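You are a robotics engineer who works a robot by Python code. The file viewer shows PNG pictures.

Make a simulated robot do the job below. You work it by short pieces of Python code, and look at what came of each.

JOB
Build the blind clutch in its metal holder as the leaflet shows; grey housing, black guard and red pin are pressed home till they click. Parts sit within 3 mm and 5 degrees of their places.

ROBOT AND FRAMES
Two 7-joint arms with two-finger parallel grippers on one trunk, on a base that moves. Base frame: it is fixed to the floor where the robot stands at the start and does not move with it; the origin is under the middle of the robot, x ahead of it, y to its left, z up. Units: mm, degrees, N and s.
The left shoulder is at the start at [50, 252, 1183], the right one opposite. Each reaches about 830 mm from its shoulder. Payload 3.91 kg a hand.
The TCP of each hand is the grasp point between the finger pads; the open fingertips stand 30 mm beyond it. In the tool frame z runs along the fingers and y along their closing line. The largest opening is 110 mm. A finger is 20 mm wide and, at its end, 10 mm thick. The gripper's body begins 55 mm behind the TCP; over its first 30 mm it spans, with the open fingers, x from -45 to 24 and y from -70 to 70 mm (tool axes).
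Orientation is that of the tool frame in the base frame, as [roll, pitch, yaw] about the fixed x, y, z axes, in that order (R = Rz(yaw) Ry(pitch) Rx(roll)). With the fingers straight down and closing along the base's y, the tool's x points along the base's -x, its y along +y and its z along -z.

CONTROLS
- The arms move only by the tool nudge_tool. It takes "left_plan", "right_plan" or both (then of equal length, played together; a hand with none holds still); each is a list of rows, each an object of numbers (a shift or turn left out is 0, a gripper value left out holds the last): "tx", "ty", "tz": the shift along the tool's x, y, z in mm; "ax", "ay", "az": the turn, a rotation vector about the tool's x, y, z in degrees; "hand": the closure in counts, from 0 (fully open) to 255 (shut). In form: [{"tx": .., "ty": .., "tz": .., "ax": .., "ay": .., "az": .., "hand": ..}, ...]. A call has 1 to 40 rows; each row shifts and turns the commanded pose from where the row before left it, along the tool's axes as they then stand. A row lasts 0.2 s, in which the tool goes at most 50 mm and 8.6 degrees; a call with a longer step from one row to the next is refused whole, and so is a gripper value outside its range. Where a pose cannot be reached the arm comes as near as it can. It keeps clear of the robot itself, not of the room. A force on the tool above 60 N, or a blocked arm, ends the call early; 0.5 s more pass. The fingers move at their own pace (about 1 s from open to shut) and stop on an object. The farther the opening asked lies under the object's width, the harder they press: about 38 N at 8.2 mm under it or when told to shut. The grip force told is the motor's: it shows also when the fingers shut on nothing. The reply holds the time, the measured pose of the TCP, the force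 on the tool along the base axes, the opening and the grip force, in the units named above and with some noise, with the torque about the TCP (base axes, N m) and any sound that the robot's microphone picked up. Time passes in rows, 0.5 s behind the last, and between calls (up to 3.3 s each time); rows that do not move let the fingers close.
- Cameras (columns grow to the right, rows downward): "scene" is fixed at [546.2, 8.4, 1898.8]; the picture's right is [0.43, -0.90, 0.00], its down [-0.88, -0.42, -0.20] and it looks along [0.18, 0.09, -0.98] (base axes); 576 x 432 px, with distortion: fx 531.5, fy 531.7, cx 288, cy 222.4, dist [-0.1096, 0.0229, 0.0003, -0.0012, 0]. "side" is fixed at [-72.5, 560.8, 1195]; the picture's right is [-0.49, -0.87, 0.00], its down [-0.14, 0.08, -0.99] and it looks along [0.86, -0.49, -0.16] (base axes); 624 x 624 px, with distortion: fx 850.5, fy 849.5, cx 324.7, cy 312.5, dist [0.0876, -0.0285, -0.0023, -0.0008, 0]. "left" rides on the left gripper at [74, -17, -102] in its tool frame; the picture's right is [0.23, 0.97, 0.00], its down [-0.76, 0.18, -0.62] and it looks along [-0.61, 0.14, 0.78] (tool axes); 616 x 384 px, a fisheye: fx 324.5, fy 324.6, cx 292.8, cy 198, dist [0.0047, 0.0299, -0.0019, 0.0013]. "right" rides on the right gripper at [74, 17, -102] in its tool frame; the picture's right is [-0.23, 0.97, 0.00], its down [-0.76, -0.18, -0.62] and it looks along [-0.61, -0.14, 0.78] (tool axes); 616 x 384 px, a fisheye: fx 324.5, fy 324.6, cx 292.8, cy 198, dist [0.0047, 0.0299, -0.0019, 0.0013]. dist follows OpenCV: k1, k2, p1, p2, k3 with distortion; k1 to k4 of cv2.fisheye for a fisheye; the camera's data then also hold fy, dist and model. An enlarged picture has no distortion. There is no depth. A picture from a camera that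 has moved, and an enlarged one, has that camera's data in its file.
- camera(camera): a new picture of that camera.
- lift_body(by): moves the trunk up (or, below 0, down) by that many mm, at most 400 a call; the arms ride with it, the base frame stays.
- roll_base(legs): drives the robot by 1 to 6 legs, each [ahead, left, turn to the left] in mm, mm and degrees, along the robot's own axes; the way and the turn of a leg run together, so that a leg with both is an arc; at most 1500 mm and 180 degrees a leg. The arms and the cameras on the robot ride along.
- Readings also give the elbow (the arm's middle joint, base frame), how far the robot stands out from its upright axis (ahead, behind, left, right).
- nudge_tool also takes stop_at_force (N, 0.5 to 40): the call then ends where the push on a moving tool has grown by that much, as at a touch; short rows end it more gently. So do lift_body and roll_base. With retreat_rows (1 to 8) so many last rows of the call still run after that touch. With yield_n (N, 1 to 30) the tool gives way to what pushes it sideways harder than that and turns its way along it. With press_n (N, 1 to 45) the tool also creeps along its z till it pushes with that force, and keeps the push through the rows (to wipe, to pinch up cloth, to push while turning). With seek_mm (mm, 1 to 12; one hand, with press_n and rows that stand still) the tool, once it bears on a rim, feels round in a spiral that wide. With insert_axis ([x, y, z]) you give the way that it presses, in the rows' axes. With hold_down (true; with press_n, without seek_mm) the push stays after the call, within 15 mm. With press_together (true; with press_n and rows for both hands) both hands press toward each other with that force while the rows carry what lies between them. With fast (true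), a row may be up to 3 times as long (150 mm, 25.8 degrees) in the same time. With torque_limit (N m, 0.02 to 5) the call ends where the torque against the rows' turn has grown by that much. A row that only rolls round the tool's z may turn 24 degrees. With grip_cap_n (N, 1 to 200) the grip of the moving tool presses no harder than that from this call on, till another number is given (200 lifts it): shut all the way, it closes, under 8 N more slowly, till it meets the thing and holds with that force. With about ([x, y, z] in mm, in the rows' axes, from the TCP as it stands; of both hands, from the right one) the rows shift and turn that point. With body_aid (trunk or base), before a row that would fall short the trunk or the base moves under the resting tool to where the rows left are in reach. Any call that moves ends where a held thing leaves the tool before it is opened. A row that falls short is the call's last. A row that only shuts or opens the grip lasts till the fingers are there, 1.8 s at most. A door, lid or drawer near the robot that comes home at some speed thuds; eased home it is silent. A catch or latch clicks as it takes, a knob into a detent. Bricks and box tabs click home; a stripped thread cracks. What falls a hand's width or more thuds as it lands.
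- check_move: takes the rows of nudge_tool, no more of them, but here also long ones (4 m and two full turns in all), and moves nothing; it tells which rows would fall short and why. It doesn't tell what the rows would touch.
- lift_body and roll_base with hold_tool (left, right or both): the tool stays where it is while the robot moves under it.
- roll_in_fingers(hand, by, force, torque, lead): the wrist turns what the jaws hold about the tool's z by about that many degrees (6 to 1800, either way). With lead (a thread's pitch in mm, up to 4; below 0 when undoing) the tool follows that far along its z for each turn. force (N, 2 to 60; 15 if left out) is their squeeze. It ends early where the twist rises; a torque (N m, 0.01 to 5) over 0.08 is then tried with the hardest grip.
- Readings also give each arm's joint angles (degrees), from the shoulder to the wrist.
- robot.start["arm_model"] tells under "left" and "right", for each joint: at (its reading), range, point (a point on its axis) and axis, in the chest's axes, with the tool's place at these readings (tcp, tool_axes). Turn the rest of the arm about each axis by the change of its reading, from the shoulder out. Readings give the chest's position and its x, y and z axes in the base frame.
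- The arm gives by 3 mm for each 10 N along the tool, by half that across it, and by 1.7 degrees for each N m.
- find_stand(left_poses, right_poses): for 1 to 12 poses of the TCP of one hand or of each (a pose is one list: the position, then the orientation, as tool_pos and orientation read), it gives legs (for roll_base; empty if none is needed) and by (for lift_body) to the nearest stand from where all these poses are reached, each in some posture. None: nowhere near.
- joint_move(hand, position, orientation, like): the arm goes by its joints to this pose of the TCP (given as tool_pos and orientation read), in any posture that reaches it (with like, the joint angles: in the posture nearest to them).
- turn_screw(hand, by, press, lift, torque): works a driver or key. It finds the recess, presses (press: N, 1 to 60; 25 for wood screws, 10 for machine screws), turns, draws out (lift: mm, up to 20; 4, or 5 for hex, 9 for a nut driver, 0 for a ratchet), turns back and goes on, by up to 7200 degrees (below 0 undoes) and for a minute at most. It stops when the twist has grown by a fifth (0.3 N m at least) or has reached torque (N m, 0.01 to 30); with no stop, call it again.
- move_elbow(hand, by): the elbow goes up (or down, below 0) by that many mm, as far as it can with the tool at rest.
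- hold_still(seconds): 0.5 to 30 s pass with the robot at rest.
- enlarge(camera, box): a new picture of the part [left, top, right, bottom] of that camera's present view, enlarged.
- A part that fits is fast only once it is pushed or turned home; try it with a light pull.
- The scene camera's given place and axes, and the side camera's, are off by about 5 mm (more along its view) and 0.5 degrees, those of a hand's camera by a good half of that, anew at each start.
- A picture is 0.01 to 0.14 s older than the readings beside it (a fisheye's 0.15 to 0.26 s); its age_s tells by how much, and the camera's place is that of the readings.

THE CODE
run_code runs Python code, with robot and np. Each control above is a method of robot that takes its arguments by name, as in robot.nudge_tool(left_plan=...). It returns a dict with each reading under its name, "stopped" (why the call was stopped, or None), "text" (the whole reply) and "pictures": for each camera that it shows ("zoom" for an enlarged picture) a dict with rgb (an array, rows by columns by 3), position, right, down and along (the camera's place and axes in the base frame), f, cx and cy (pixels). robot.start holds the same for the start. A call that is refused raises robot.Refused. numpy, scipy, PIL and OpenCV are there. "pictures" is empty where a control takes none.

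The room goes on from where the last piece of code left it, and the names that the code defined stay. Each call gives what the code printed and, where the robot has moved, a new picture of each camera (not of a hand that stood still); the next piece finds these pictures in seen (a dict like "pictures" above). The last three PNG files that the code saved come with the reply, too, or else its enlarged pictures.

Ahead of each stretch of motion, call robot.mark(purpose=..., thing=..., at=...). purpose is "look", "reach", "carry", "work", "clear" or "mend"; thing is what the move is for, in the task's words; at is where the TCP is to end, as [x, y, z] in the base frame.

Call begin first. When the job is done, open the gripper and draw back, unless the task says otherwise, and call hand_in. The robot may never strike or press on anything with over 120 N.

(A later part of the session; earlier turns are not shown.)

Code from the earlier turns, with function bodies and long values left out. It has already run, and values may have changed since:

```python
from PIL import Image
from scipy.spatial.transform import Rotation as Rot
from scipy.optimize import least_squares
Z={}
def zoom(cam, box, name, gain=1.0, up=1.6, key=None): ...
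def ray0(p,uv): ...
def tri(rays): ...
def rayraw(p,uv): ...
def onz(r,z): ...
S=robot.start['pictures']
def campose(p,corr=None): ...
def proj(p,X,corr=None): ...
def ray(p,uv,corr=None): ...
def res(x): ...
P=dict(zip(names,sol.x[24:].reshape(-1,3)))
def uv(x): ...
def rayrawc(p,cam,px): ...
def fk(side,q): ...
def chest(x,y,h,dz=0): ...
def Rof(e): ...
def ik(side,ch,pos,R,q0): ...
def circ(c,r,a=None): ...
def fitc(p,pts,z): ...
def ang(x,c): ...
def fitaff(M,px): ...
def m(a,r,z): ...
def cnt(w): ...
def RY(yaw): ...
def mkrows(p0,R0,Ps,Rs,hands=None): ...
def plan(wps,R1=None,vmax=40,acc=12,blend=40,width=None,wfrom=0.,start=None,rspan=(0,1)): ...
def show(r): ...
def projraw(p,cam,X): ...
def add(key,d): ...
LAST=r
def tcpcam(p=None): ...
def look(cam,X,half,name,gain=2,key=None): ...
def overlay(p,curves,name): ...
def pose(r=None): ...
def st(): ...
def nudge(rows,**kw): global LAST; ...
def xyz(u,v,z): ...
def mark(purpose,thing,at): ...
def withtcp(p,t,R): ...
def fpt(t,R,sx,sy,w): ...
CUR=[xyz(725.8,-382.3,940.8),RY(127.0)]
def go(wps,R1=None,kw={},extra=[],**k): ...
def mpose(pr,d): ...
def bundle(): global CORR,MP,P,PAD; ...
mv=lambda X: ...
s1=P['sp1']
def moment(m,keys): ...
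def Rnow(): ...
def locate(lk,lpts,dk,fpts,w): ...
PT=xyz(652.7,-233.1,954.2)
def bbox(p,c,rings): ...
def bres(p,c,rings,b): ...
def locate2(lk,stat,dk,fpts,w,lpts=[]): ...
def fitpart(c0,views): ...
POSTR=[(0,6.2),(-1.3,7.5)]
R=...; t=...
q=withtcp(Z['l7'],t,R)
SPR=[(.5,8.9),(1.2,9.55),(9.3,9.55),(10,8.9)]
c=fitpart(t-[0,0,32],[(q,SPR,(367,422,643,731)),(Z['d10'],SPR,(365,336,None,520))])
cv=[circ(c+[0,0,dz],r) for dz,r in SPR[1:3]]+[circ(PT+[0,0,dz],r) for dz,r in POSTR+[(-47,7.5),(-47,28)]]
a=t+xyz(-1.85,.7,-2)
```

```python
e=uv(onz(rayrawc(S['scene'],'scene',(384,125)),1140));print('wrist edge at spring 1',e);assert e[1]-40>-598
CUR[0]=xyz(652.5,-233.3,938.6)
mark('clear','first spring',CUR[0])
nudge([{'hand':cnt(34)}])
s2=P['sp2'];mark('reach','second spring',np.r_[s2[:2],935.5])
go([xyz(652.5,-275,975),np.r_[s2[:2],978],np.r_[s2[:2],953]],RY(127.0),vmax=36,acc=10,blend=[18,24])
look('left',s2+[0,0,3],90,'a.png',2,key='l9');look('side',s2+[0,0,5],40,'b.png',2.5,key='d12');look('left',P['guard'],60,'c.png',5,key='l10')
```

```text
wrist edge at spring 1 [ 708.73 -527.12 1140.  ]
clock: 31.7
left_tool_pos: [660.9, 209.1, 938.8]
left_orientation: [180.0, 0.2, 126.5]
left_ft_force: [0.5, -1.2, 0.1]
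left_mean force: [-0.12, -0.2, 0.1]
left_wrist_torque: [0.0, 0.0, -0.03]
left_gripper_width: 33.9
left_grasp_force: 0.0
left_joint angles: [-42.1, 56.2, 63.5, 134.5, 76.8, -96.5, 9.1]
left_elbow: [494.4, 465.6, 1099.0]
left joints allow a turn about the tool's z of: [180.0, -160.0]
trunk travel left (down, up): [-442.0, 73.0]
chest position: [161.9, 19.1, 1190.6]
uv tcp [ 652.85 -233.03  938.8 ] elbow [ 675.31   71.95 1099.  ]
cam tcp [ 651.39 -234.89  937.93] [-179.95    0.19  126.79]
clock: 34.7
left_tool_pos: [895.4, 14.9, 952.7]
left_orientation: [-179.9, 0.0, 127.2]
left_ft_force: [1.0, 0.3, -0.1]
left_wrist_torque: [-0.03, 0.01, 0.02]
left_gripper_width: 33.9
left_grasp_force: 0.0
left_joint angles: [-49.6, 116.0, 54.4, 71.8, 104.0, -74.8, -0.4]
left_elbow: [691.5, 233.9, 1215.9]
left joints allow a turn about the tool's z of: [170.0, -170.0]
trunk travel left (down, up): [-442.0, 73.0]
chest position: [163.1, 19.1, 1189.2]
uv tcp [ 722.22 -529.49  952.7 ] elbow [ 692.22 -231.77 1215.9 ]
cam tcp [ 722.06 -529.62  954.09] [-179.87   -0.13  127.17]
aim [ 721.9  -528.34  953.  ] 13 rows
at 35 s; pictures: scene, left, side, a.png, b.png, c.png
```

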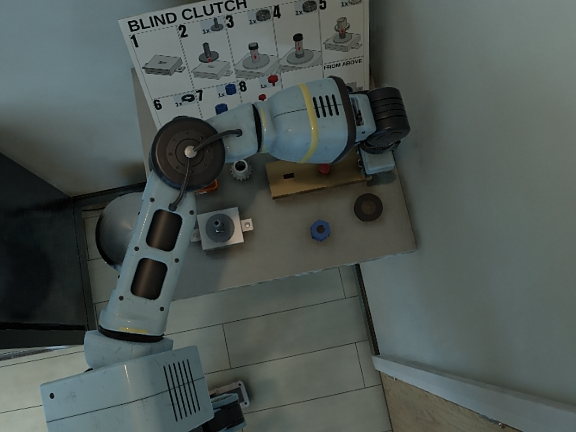

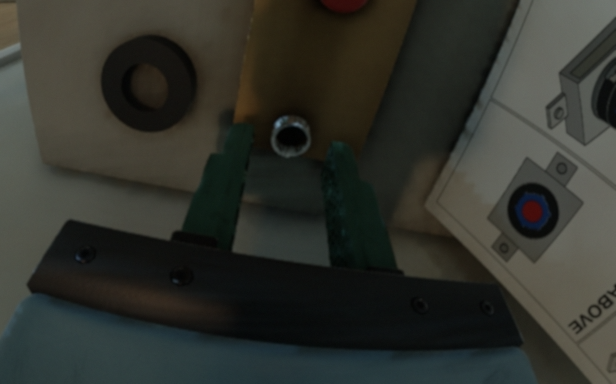

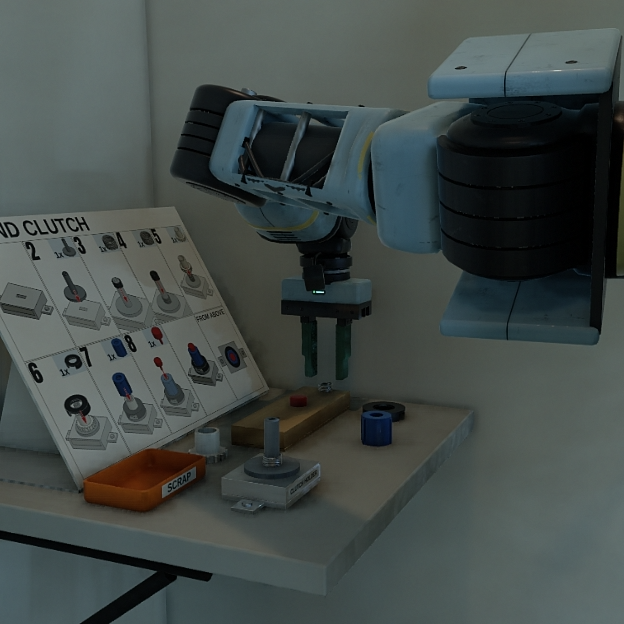

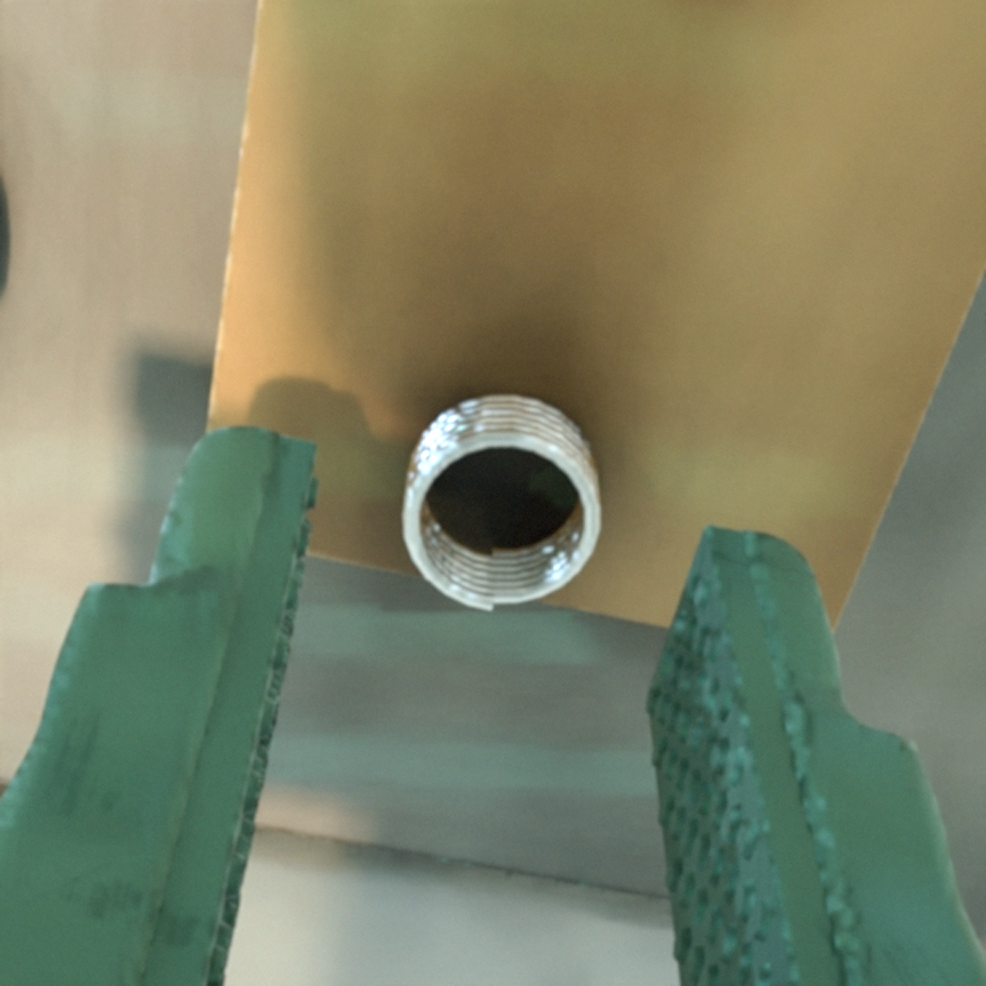

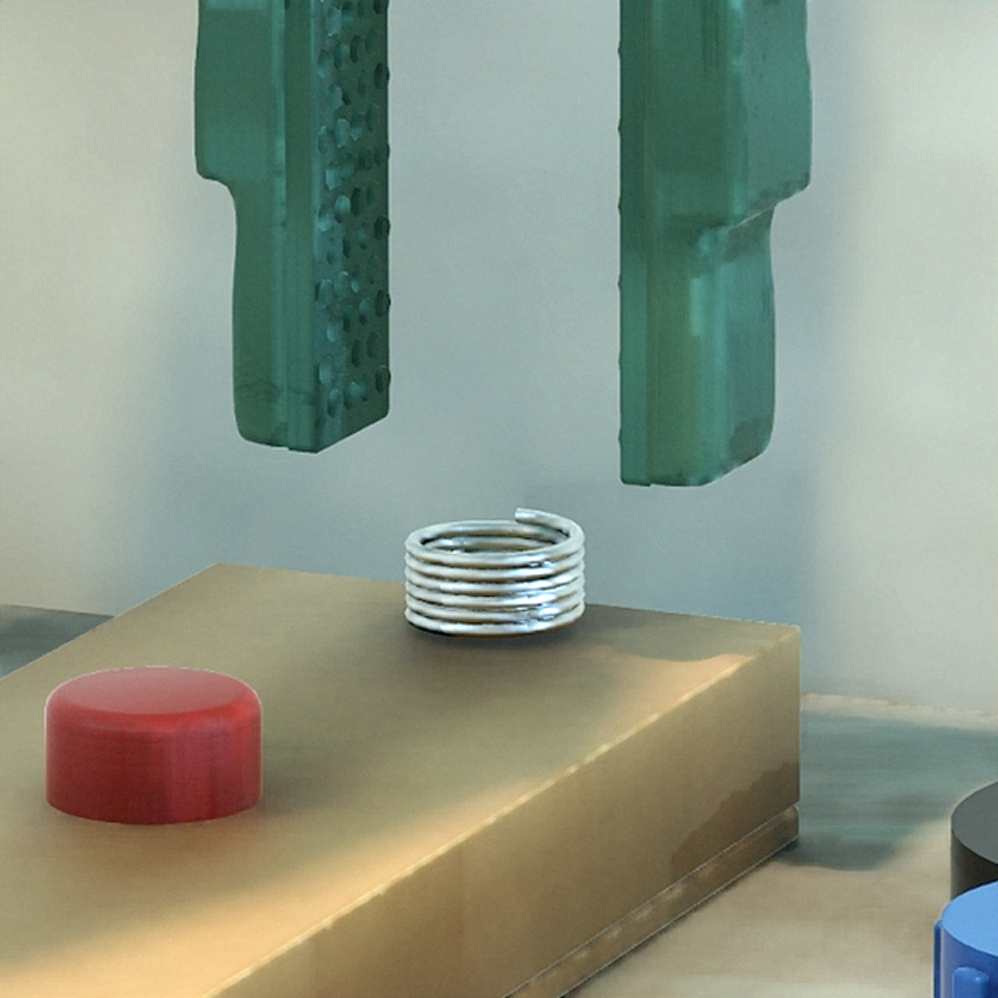

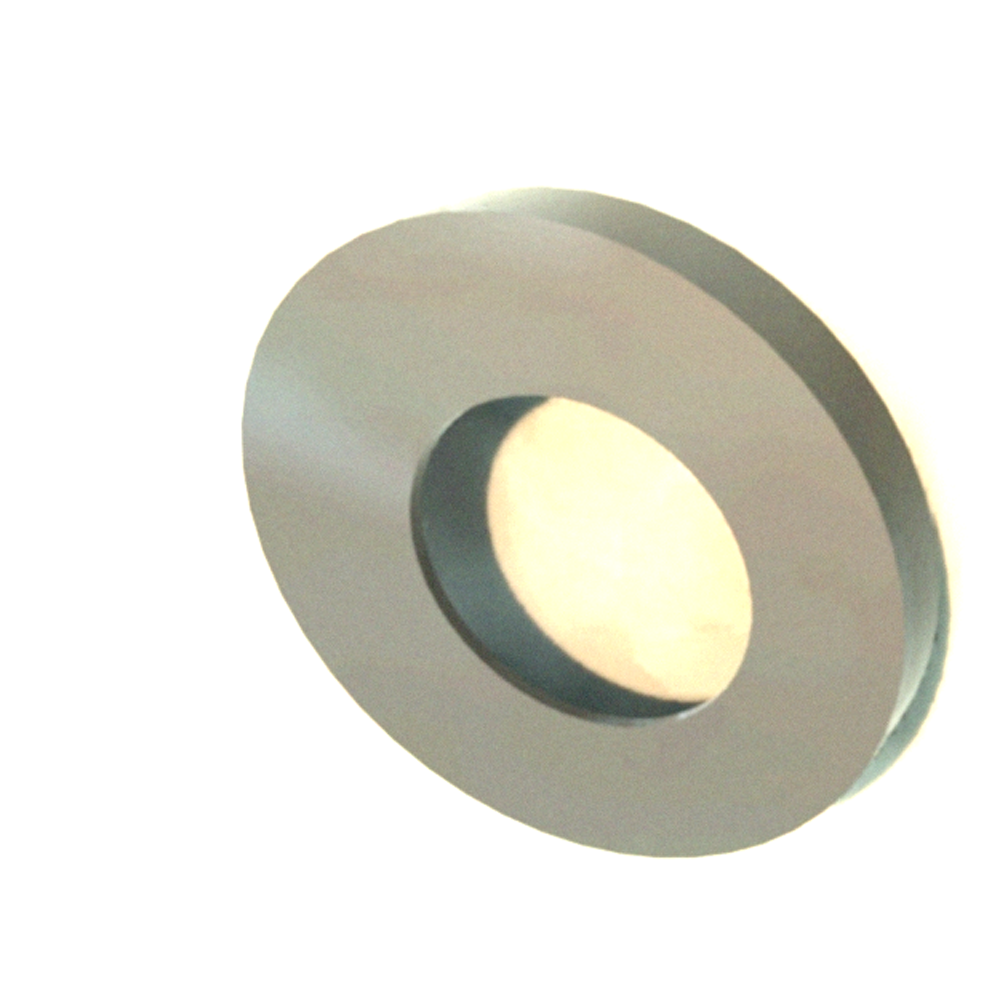

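```python
b2=xyz(721.9,-528.5,903.9)
t,R=locate2('l9',[(b2,SPR,(403,394,602,608))],'d12',[((317,453),1,1),((389,414),-1,1),((621,484),1,-1)],33.9)
CUR[0]=t
go([xyz(721.6,-528.4,935.8)],vmax=10,acc=6,extra=[{'hand':255}],kw=dict(grip_cap_n=14))
if 16<LAST['left_gripper_width']<21:
    mark('carry','second spring',np.r_[PT[:2],949])
    h=PT+xyz(-.6,0,0)
    go([CUR[0]+[0,0,45],h+xyz(8,-30,44),h+[0,0,44],h+[0,0,36]],vmax=32,acc=8,blend=[28,30,8])
    look('left',PT+[0,0,6],70,'a.png',2,key='l7');look('side',PT+[0,0,5],40,'b.png',2.5,key='d10');look('side',PT+[0,0,-35],40,'c.png',2.5,key='d11')
```

```text
tcp [ 721.03 -528.82  953.76] aim [ 721.9  -528.34  953.  ] res [ 1.6   1.05 -1.93 -1.85 -1.87  0.39  0.35  0.17  1.6   0.28 -1.99 -0.12  0.54]
clock: 37.6
left_tool_pos: [895.9, 16.0, 934.6]
left_orientation: [-179.9, -0.1, 127.2]
left_ft_force: [-0.1, 0.2, 0.8]
left_wrist_torque: [-0.04, 0.02, -0.02]
left_gripper_width: 18.3
left_grasp_force: 10.9
left_joint angles: [-51.3, 116.8, 52.2, 70.9, 105.3, -71.6, -0.9]
left_elbow: [689.6, 228.6, 1213.9]
left joints allow a turn about the tool's z of: [170.0, -200.0]
trunk travel left (down, up): [-442.0, 73.0]
chest position: [162.9, 20.2, 1190.8]
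uv tcp [ 723.28 -528.92  934.6 ] elbow [ 687.5  -234.84 1213.9 ]
cam tcp [ 721.53 -528.98  936.04] [-179.9    -0.1   127.18]
aim [ 721.6 -528.4  935.8] 5 rows
clock: 41.1
left_tool_pos: [660.8, 208.8, 990.1]
left_orientation: [-179.9, -0.1, 127.2]
left_ft_force: [-0.4, 0.2, -0.2]
left_wrist_torque: [0.03, -0.01, 0.0]
left_gripper_width: 18.3
left_grasp_force: 11.5
left_joint angles: [-43.3, 58.4, 74.6, 135.4, 85.4, -103.2, 11.5]
left_elbow: [506.0, 468.3, 1113.4]
left joints allow a turn about the tool's z of: [180.0, -160.0]
trunk travel left (down, up): [-442.0, 73.0]
chest position: [162.0, 18.4, 1189.2]
uv tcp [ 652.59 -233.2   990.1 ] elbow [ 686.18   67.09 1113.4 ]
cam tcp [ 651.9  -234.7   989.77] [-179.92   -0.    127.3 ]
aim [ 652.1 -233.1  990.2] 15 rows
at 41 s; pictures: scene, left, side, a.png, b.png, c.png
```

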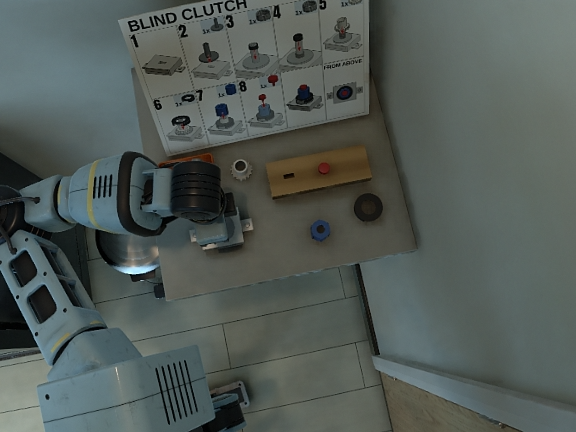

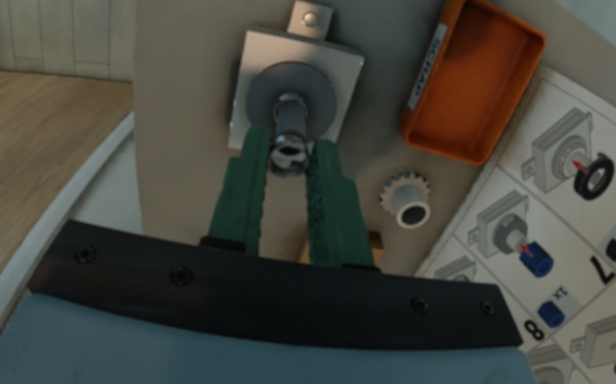

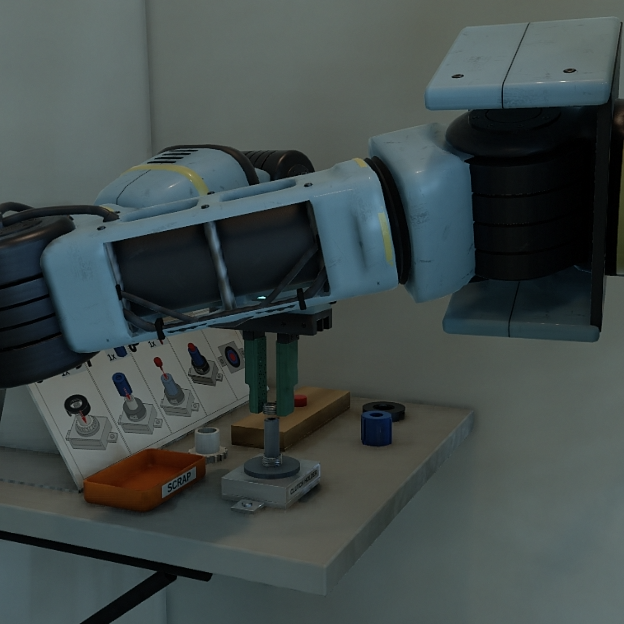

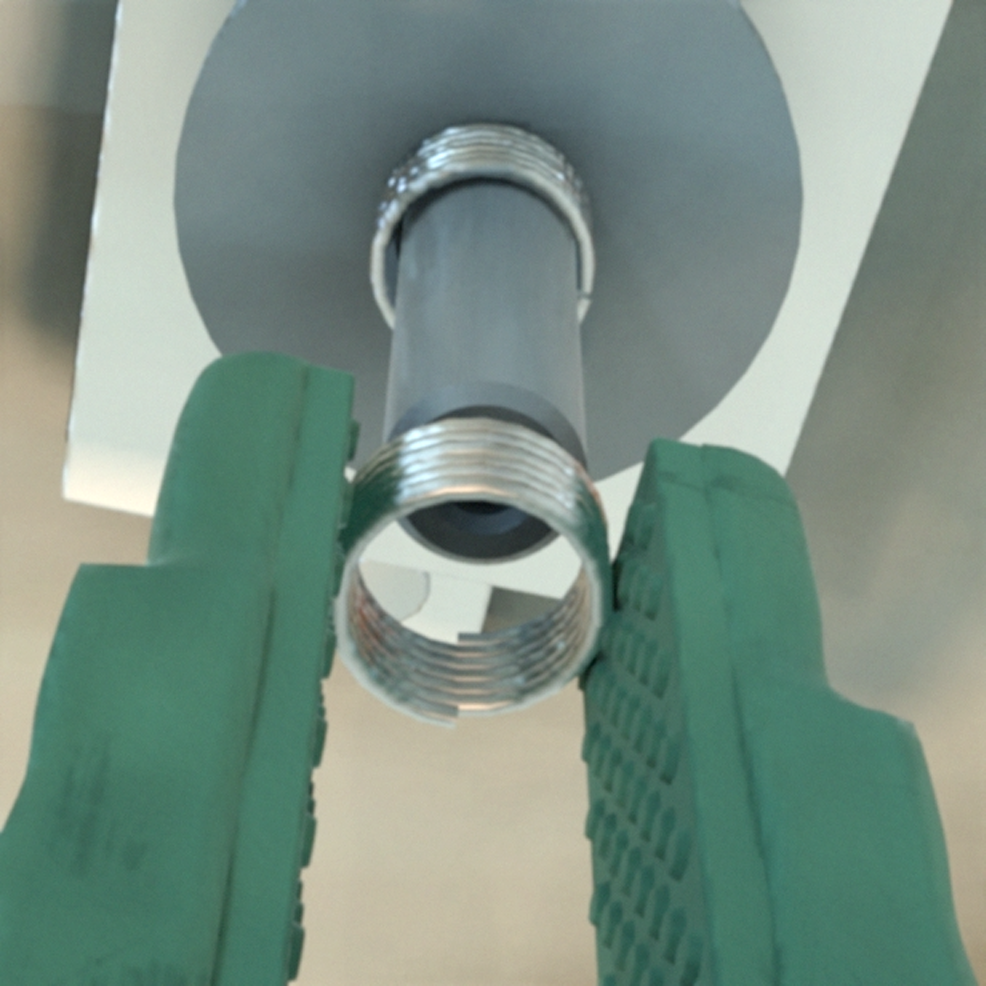

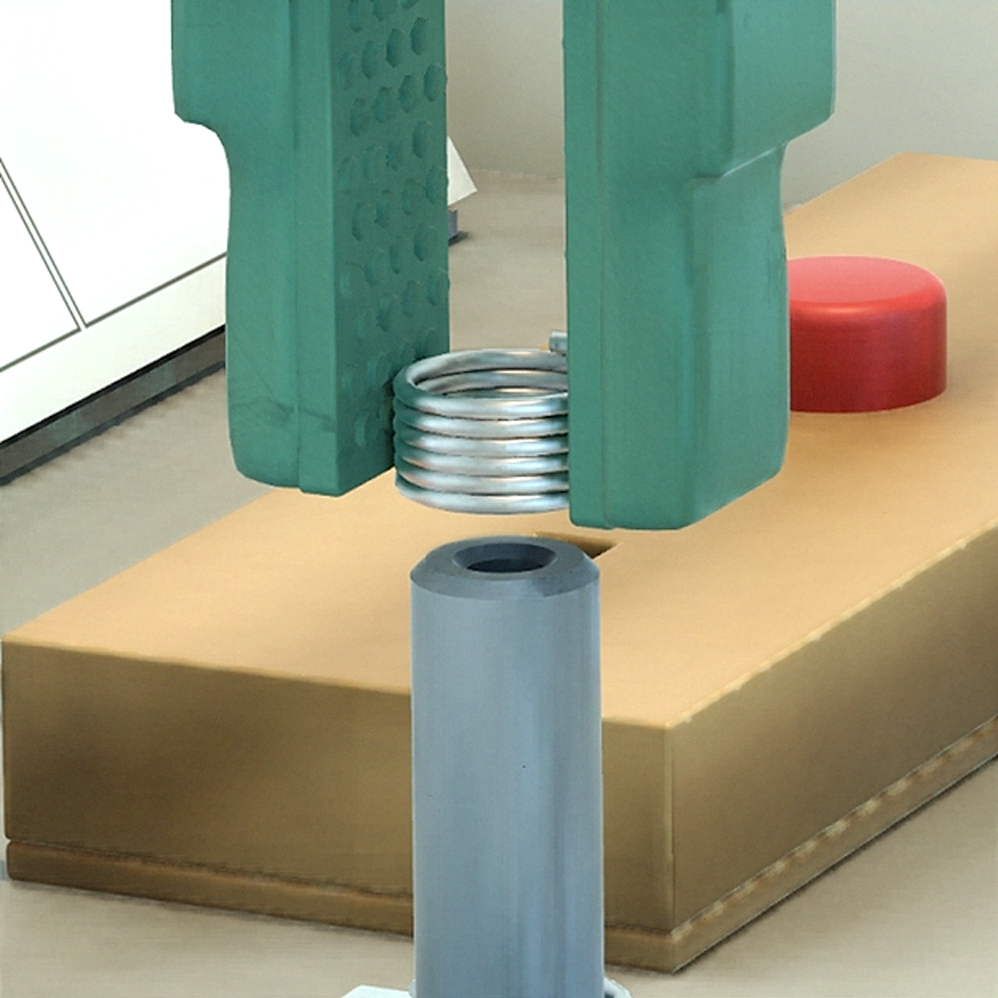

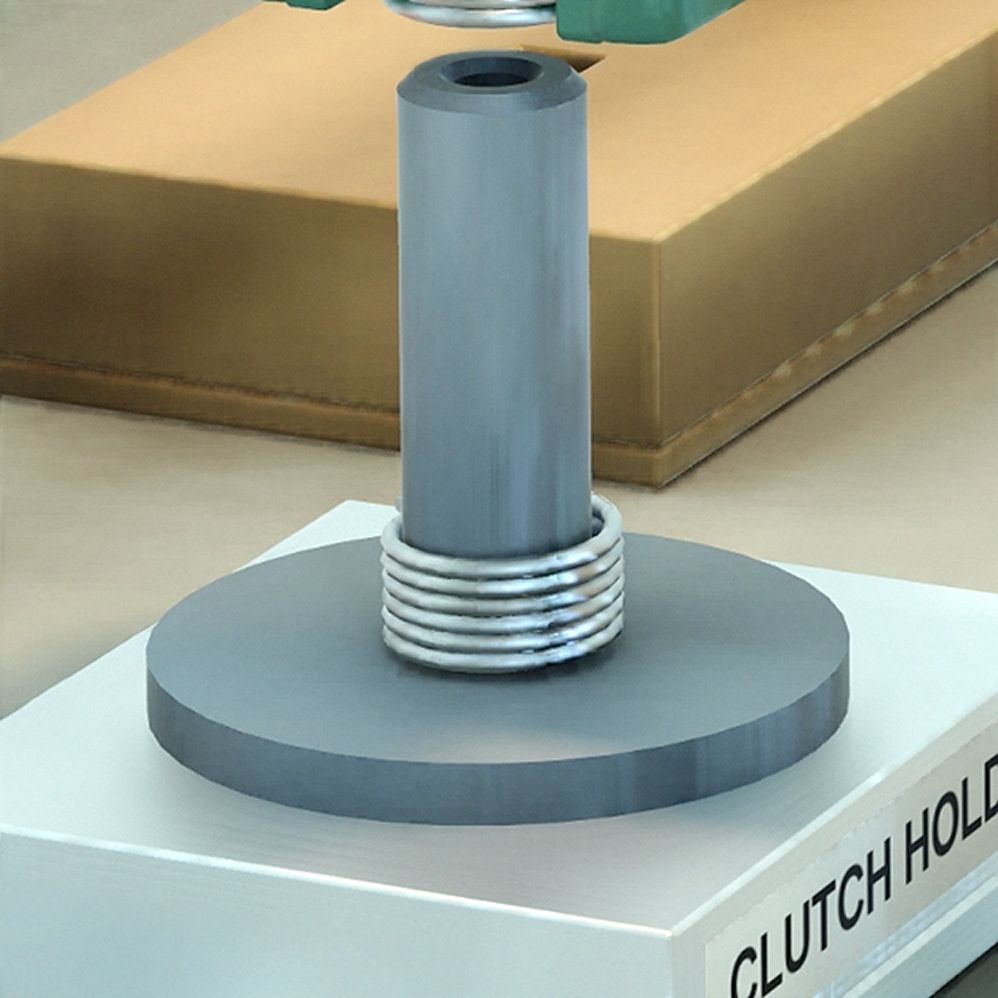

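```python
t,R=locate2('l7',[(PT,POSTR,(382,382,587,565)),(PT,[(-47,28)],(174,None,803,None))],'d10',[((338,496),1,1),((570,525),1,-1)],18.5,[(P['hFR'],(63,497))])
q=withtcp(Z['l7'],t,R)
c=fitpart(t-[0,0,32],[(q,SPR,(334,417,612,721)),(Z['d10'],SPR,(393,341,None,515))])
d=PT-c;print('offset',uv(d),'in hand',uv(c-t))
assert np.hypot(*d[:2])<2
CUR[0]=t
a=t+np.r_[d[:2],-2]+xyz(.1,0,0)
go([a,np.r_[a[:2],t[2]-(c[2]-917.2)]],vmax=5,acc=3,blend=.5,kw=dict(stop_at_force=4))
look('left',PT+[0,0,-25],80,'a.png',2,key='l8');look('side',PT+[0,0,-25],45,'b.png',2.5,key='d11')
```

```text
tcp [ 652.13 -233.12  990.86] aim [ 652.1 -233.1  990.2] res [-1.33 -0.77  0.63  0.02 -0.6   1.41 -0.53  1.68  0.22  0.08  0.28 -0.56 -0.9   0.89  1.38]
part [ 652.29 -234.13  959.46] res [-4.11  1.36  3.19 -0.55 -1.17 -1.6   2.46]
offset [ 0.41  1.03 -5.26] in hand [  0.16  -1.01 -31.4 ]
clock: 43.3
left_tool_pos: [661.3, 211.1, 961.0]
left_orientation: [-179.8, -0.1, 127.2]
left_ft_force: [0.7, -0.1, 0.1]
left_wrist_torque: [-0.01, 0.02, -0.03]
left_gripper_width: 18.3
left_grasp_force: 11.5
left_joint angles: [-44.1, 57.1, 69.3, 135.0, 80.9, -98.9, 10.2]
left_elbow: [494.5, 469.1, 1111.5]
left joints allow a turn about the tool's z of: [180.0, -160.0]
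trunk travel left (down, up): [-441.0, 73.0]
chest position: [162.0, 18.4, 1189.1]
stopped in row 9 (left hand): the force on the tool changed by as much as was asked; the commanded pose now lies on the row's line, as far along as the tool got
uv tcp [ 654.38 -231.67  961.  ] elbow [ 677.5    74.68 1111.5 ]
cam tcp [ 653.83 -232.68  959.71] [-179.81   -0.18  127.25]
aim [ 652.64 -232.09  948.6 ] 10 rows
at 43 s; pictures: scene, left, side, a.png, b.png
```

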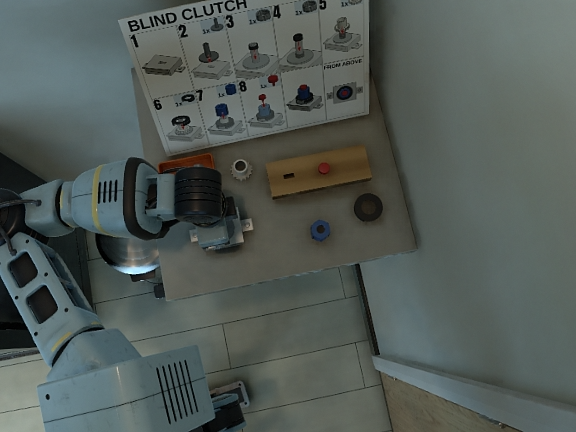

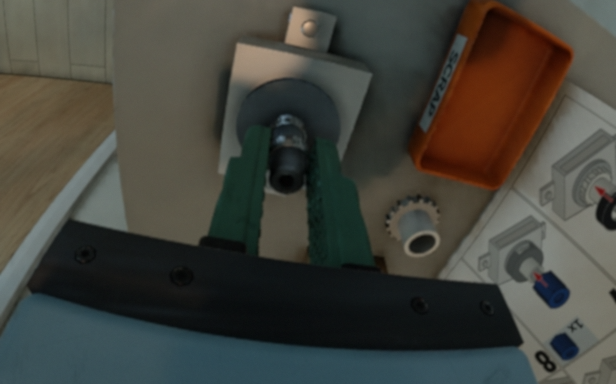

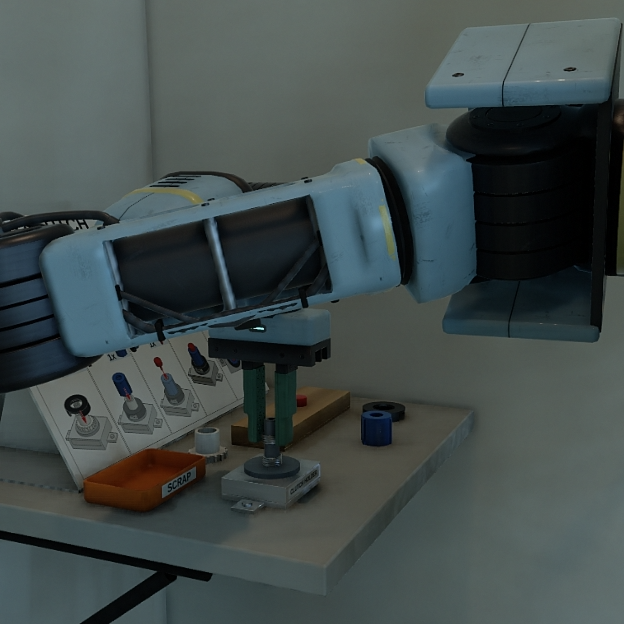

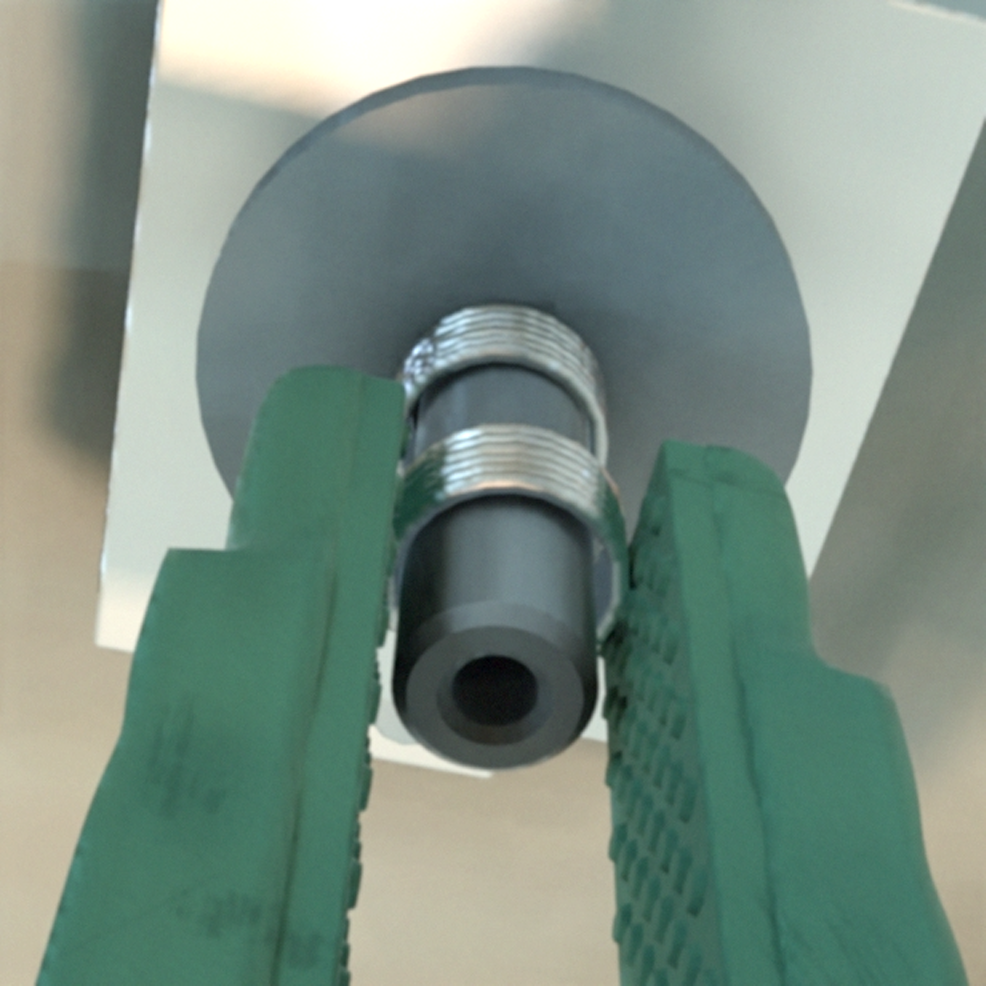

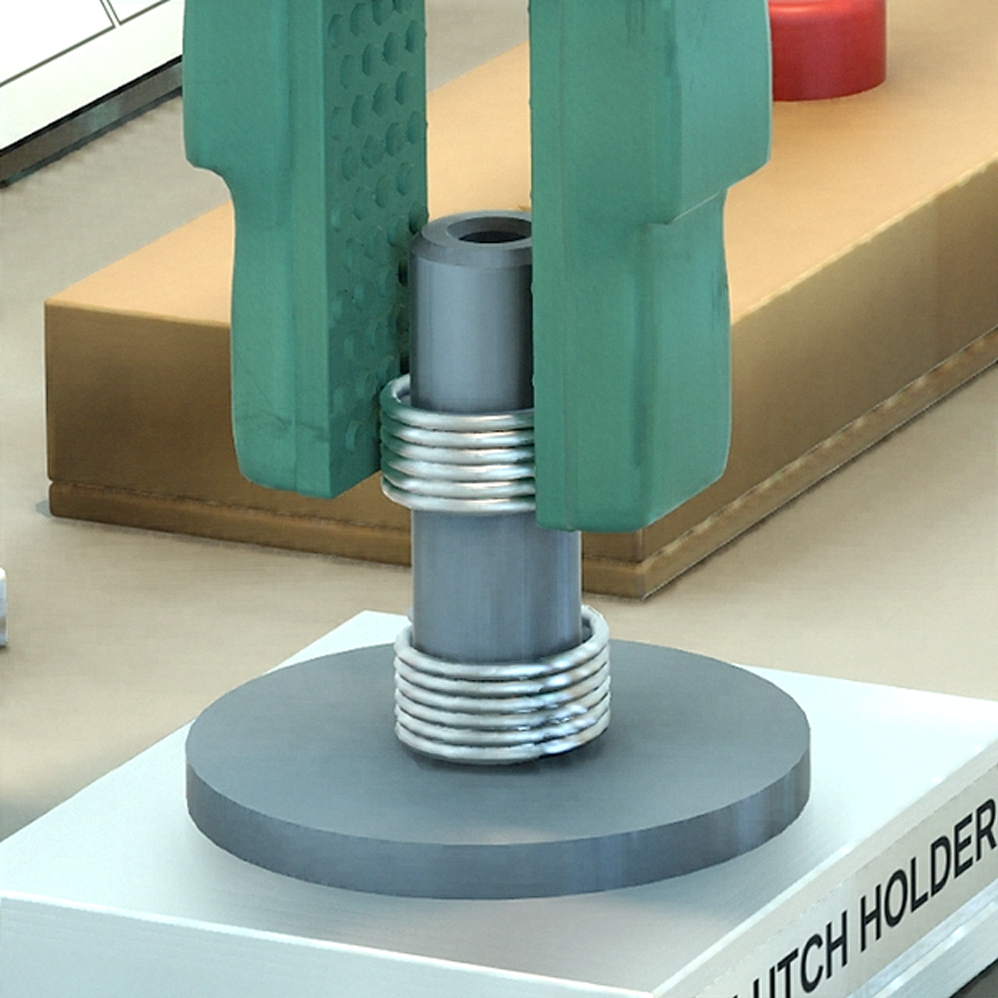

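```python
t,R=locate2('l8',[(PT,POSTR,(392,601,598,769)),(PT,[(-47,28),(-52,28)],(195,66,813,None))],'d11',[((332,499),1,1),((537,527),1,-1)],18.5,[(P['hFR'],(96,644))])
q=withtcp(Z['l8'],t,R)
c=fitpart(t-[0,0,32],[(q,SPR,(None,424,632,None)),(Z['d11'],SPR,(380,None,None,514))])
d=PT-c;print('offset',uv(d),'in hand',uv(c-t))
CUR[0]=t
a=t+xyz(-.75,-.1,-2.5)
go([a,np.r_[a[:2],948.5]],vmax=4,acc=4,blend=.5,kw=dict(stop_at_force=5))
look('side',PT+[0,0,-25],45,'b.png',2.5,key='d11')
```

```text
tcp [ 653.18 -231.59  961.48] aim [ 652.64 -232.09  948.6 ] res [-1.43 -1.27  1.16  1.08  1.28 -0.81  0.5   0.36  0.63 -1.22  0.25 -0.73  0.11 -1.64 -0.14  1.69]
part [ 653.26 -232.51  930.56] res [ 0.42 -1.43 -1.71  0.2 ]
offset [-0.56 -0.59 23.64] in hand [  0.08  -0.93 -30.92]
clock: 44.8
left_tool_pos: [661.1, 209.8, 950.7]
left_orientation: [-179.9, -0.1, 127.2]
left_ft_force: [-0.6, 0.5, 3.0]
left_wrist_torque: [-0.03, -0.02, -0.02]
left_gripper_width: 18.3
left_grasp_force: 11.8
left_joint angles: [-44.4, 56.9, 67.0, 134.9, 79.1, -97.0, 10.1]
left_elbow: [495.4, 470.3, 1109.5]
left joints allow a turn about the tool's z of: [180.0, -160.0]
trunk travel left (down, up): [-441.0, 73.0]
chest position: [161.8, 18.3, 1189.2]
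uv tcp [ 653.43 -232.59  950.7 ] elbow [ 678.94   75.09 1109.5 ]
cam tcp [ 652.79 -233.58  948.86] [-179.91   -0.24  127.29]
aim [ 652.43 -231.69  948.5 ] 5 rows
at 45 s; pictures: scene, left, side, b.png
```

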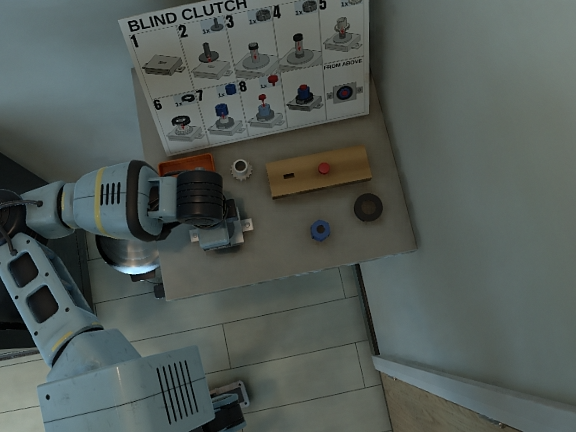

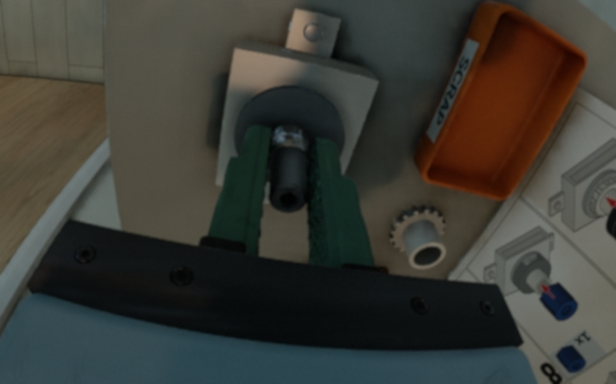

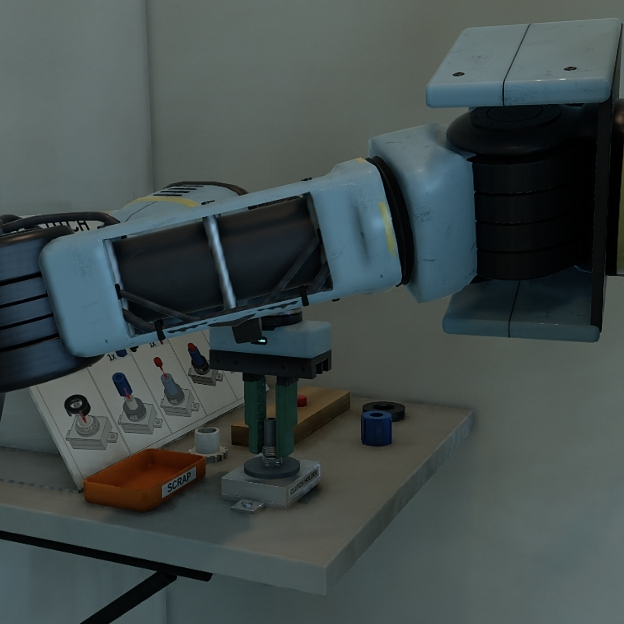

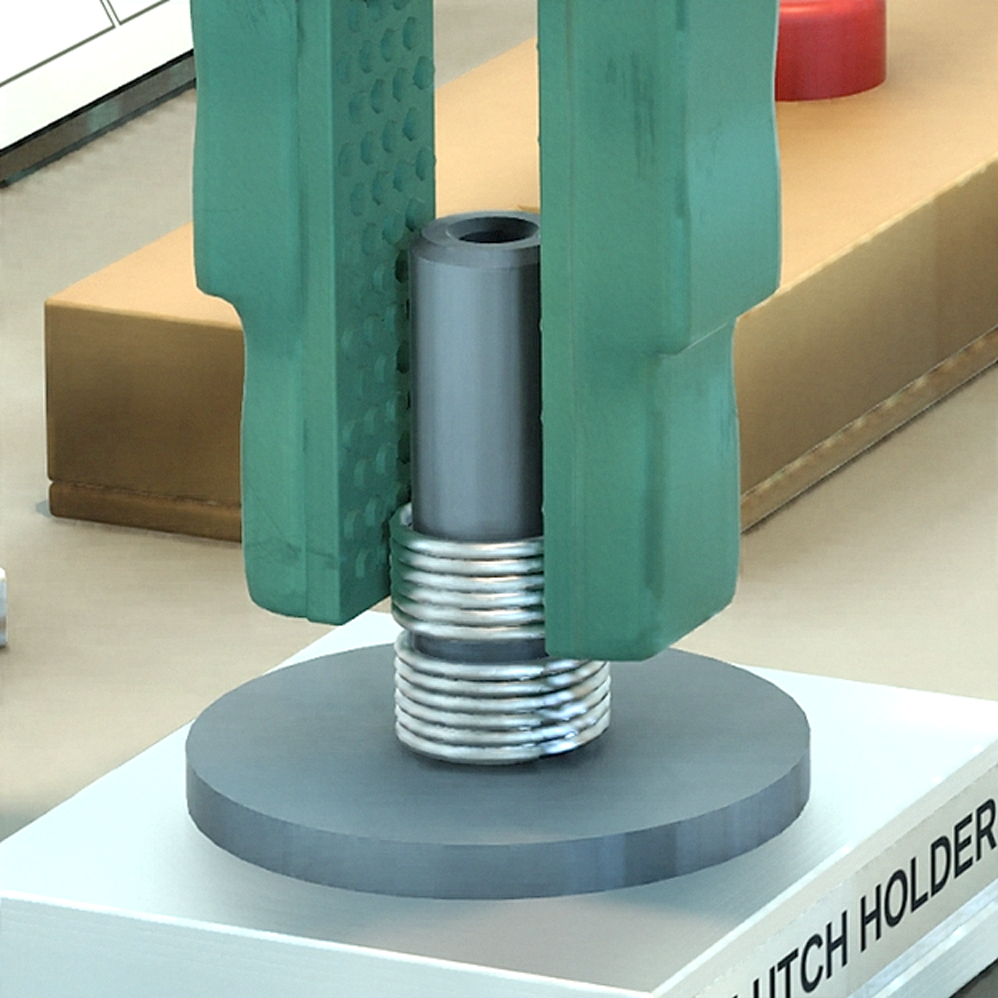

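```python
CUR[0]=xyz(652.5,-231.8,949.3)
mark('clear','second spring',CUR[0])
nudge([{'hand':cnt(42)}])
s=P['spr'];mark('reach','white sprocket',np.r_[s[:2],923])
R127=CUR[1].copy()
def turned(a): return Rot.from_euler('z',a,degrees=True).as_matrix()@R127
go([xyz(652.5,-287,963),np.r_[s[:2],964],np.r_[s[:2],949]],turned(11),vmax=30,acc=10,blend=[22,15],rspan=(.15,1))
look('left',s+[0,0,-8],90,'a.png',2,key='l9');look('side',s+[0,0,-5],45,'b.png',2.5,key='d12');look('side',PT+[0,0,-25],45,'c.png',2.5,key='d11')
```

```text
clock: 45.4
left_tool_pos: [660.0, 209.5, 948.1]
left_orientation: [-179.9, -0.1, 127.2]
left_ft_force: [0.2, 0.4, 0.5]
left_mean force: [-0.11, 0.15, 1.45]
left_wrist_torque: [0.01, 0.04, -0.01]
left_gripper_width: 41.8
left_grasp_force: 0.1
left_joint angles: [-44.4, 56.8, 66.8, 134.9, 79.0, -96.9, 10.1]
left_elbow: [495.4, 470.3, 1109.5]
left joints allow a turn about the tool's z of: [180.0, -160.0]
trunk travel left (down, up): [-441.0, 73.0]
chest position: [162.0, 18.4, 1189.1]
uv tcp [ 652.37 -232.16  948.1 ] elbow [ 678.94   75.09 1109.5 ]
cam tcp [ 652.66 -232.52  948.52] [-179.98   -0.13  127.34]
clock: 47.5
left_tool_pos: [787.0, 228.3, 946.4]
left_orientation: [-180.0, 0.0, 138.2]
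left_ft_force: [0.5, 0.9, 0.7]
left_wrist_torque: [0.0, -0.01, 0.0]
left_gripper_width: 41.8
left_grasp_force: 0.0
left_joint angles: [-41.1, 69.8, 64.0, 106.8, 81.4, -92.2, 5.9]
left_elbow: [560.1, 436.7, 1131.7]
left joints allow a turn about the tool's z of: [170.0, -160.0]
trunk travel left (down, up): [-441.0, 73.0]
chest position: [162.0, 18.3, 1189.3]
uv tcp [ 764.9  -293.97  946.4 ] elbow [ 710.16    9.21 1131.7 ]
cam tcp [ 764.65 -294.73  947.4 ] [-179.89   -0.13  138.26]
aim [ 764.14 -294.27  949.  ] 9 rows
at 48 s; pictures: scene, left, side, a.png, b.png, c.png
```

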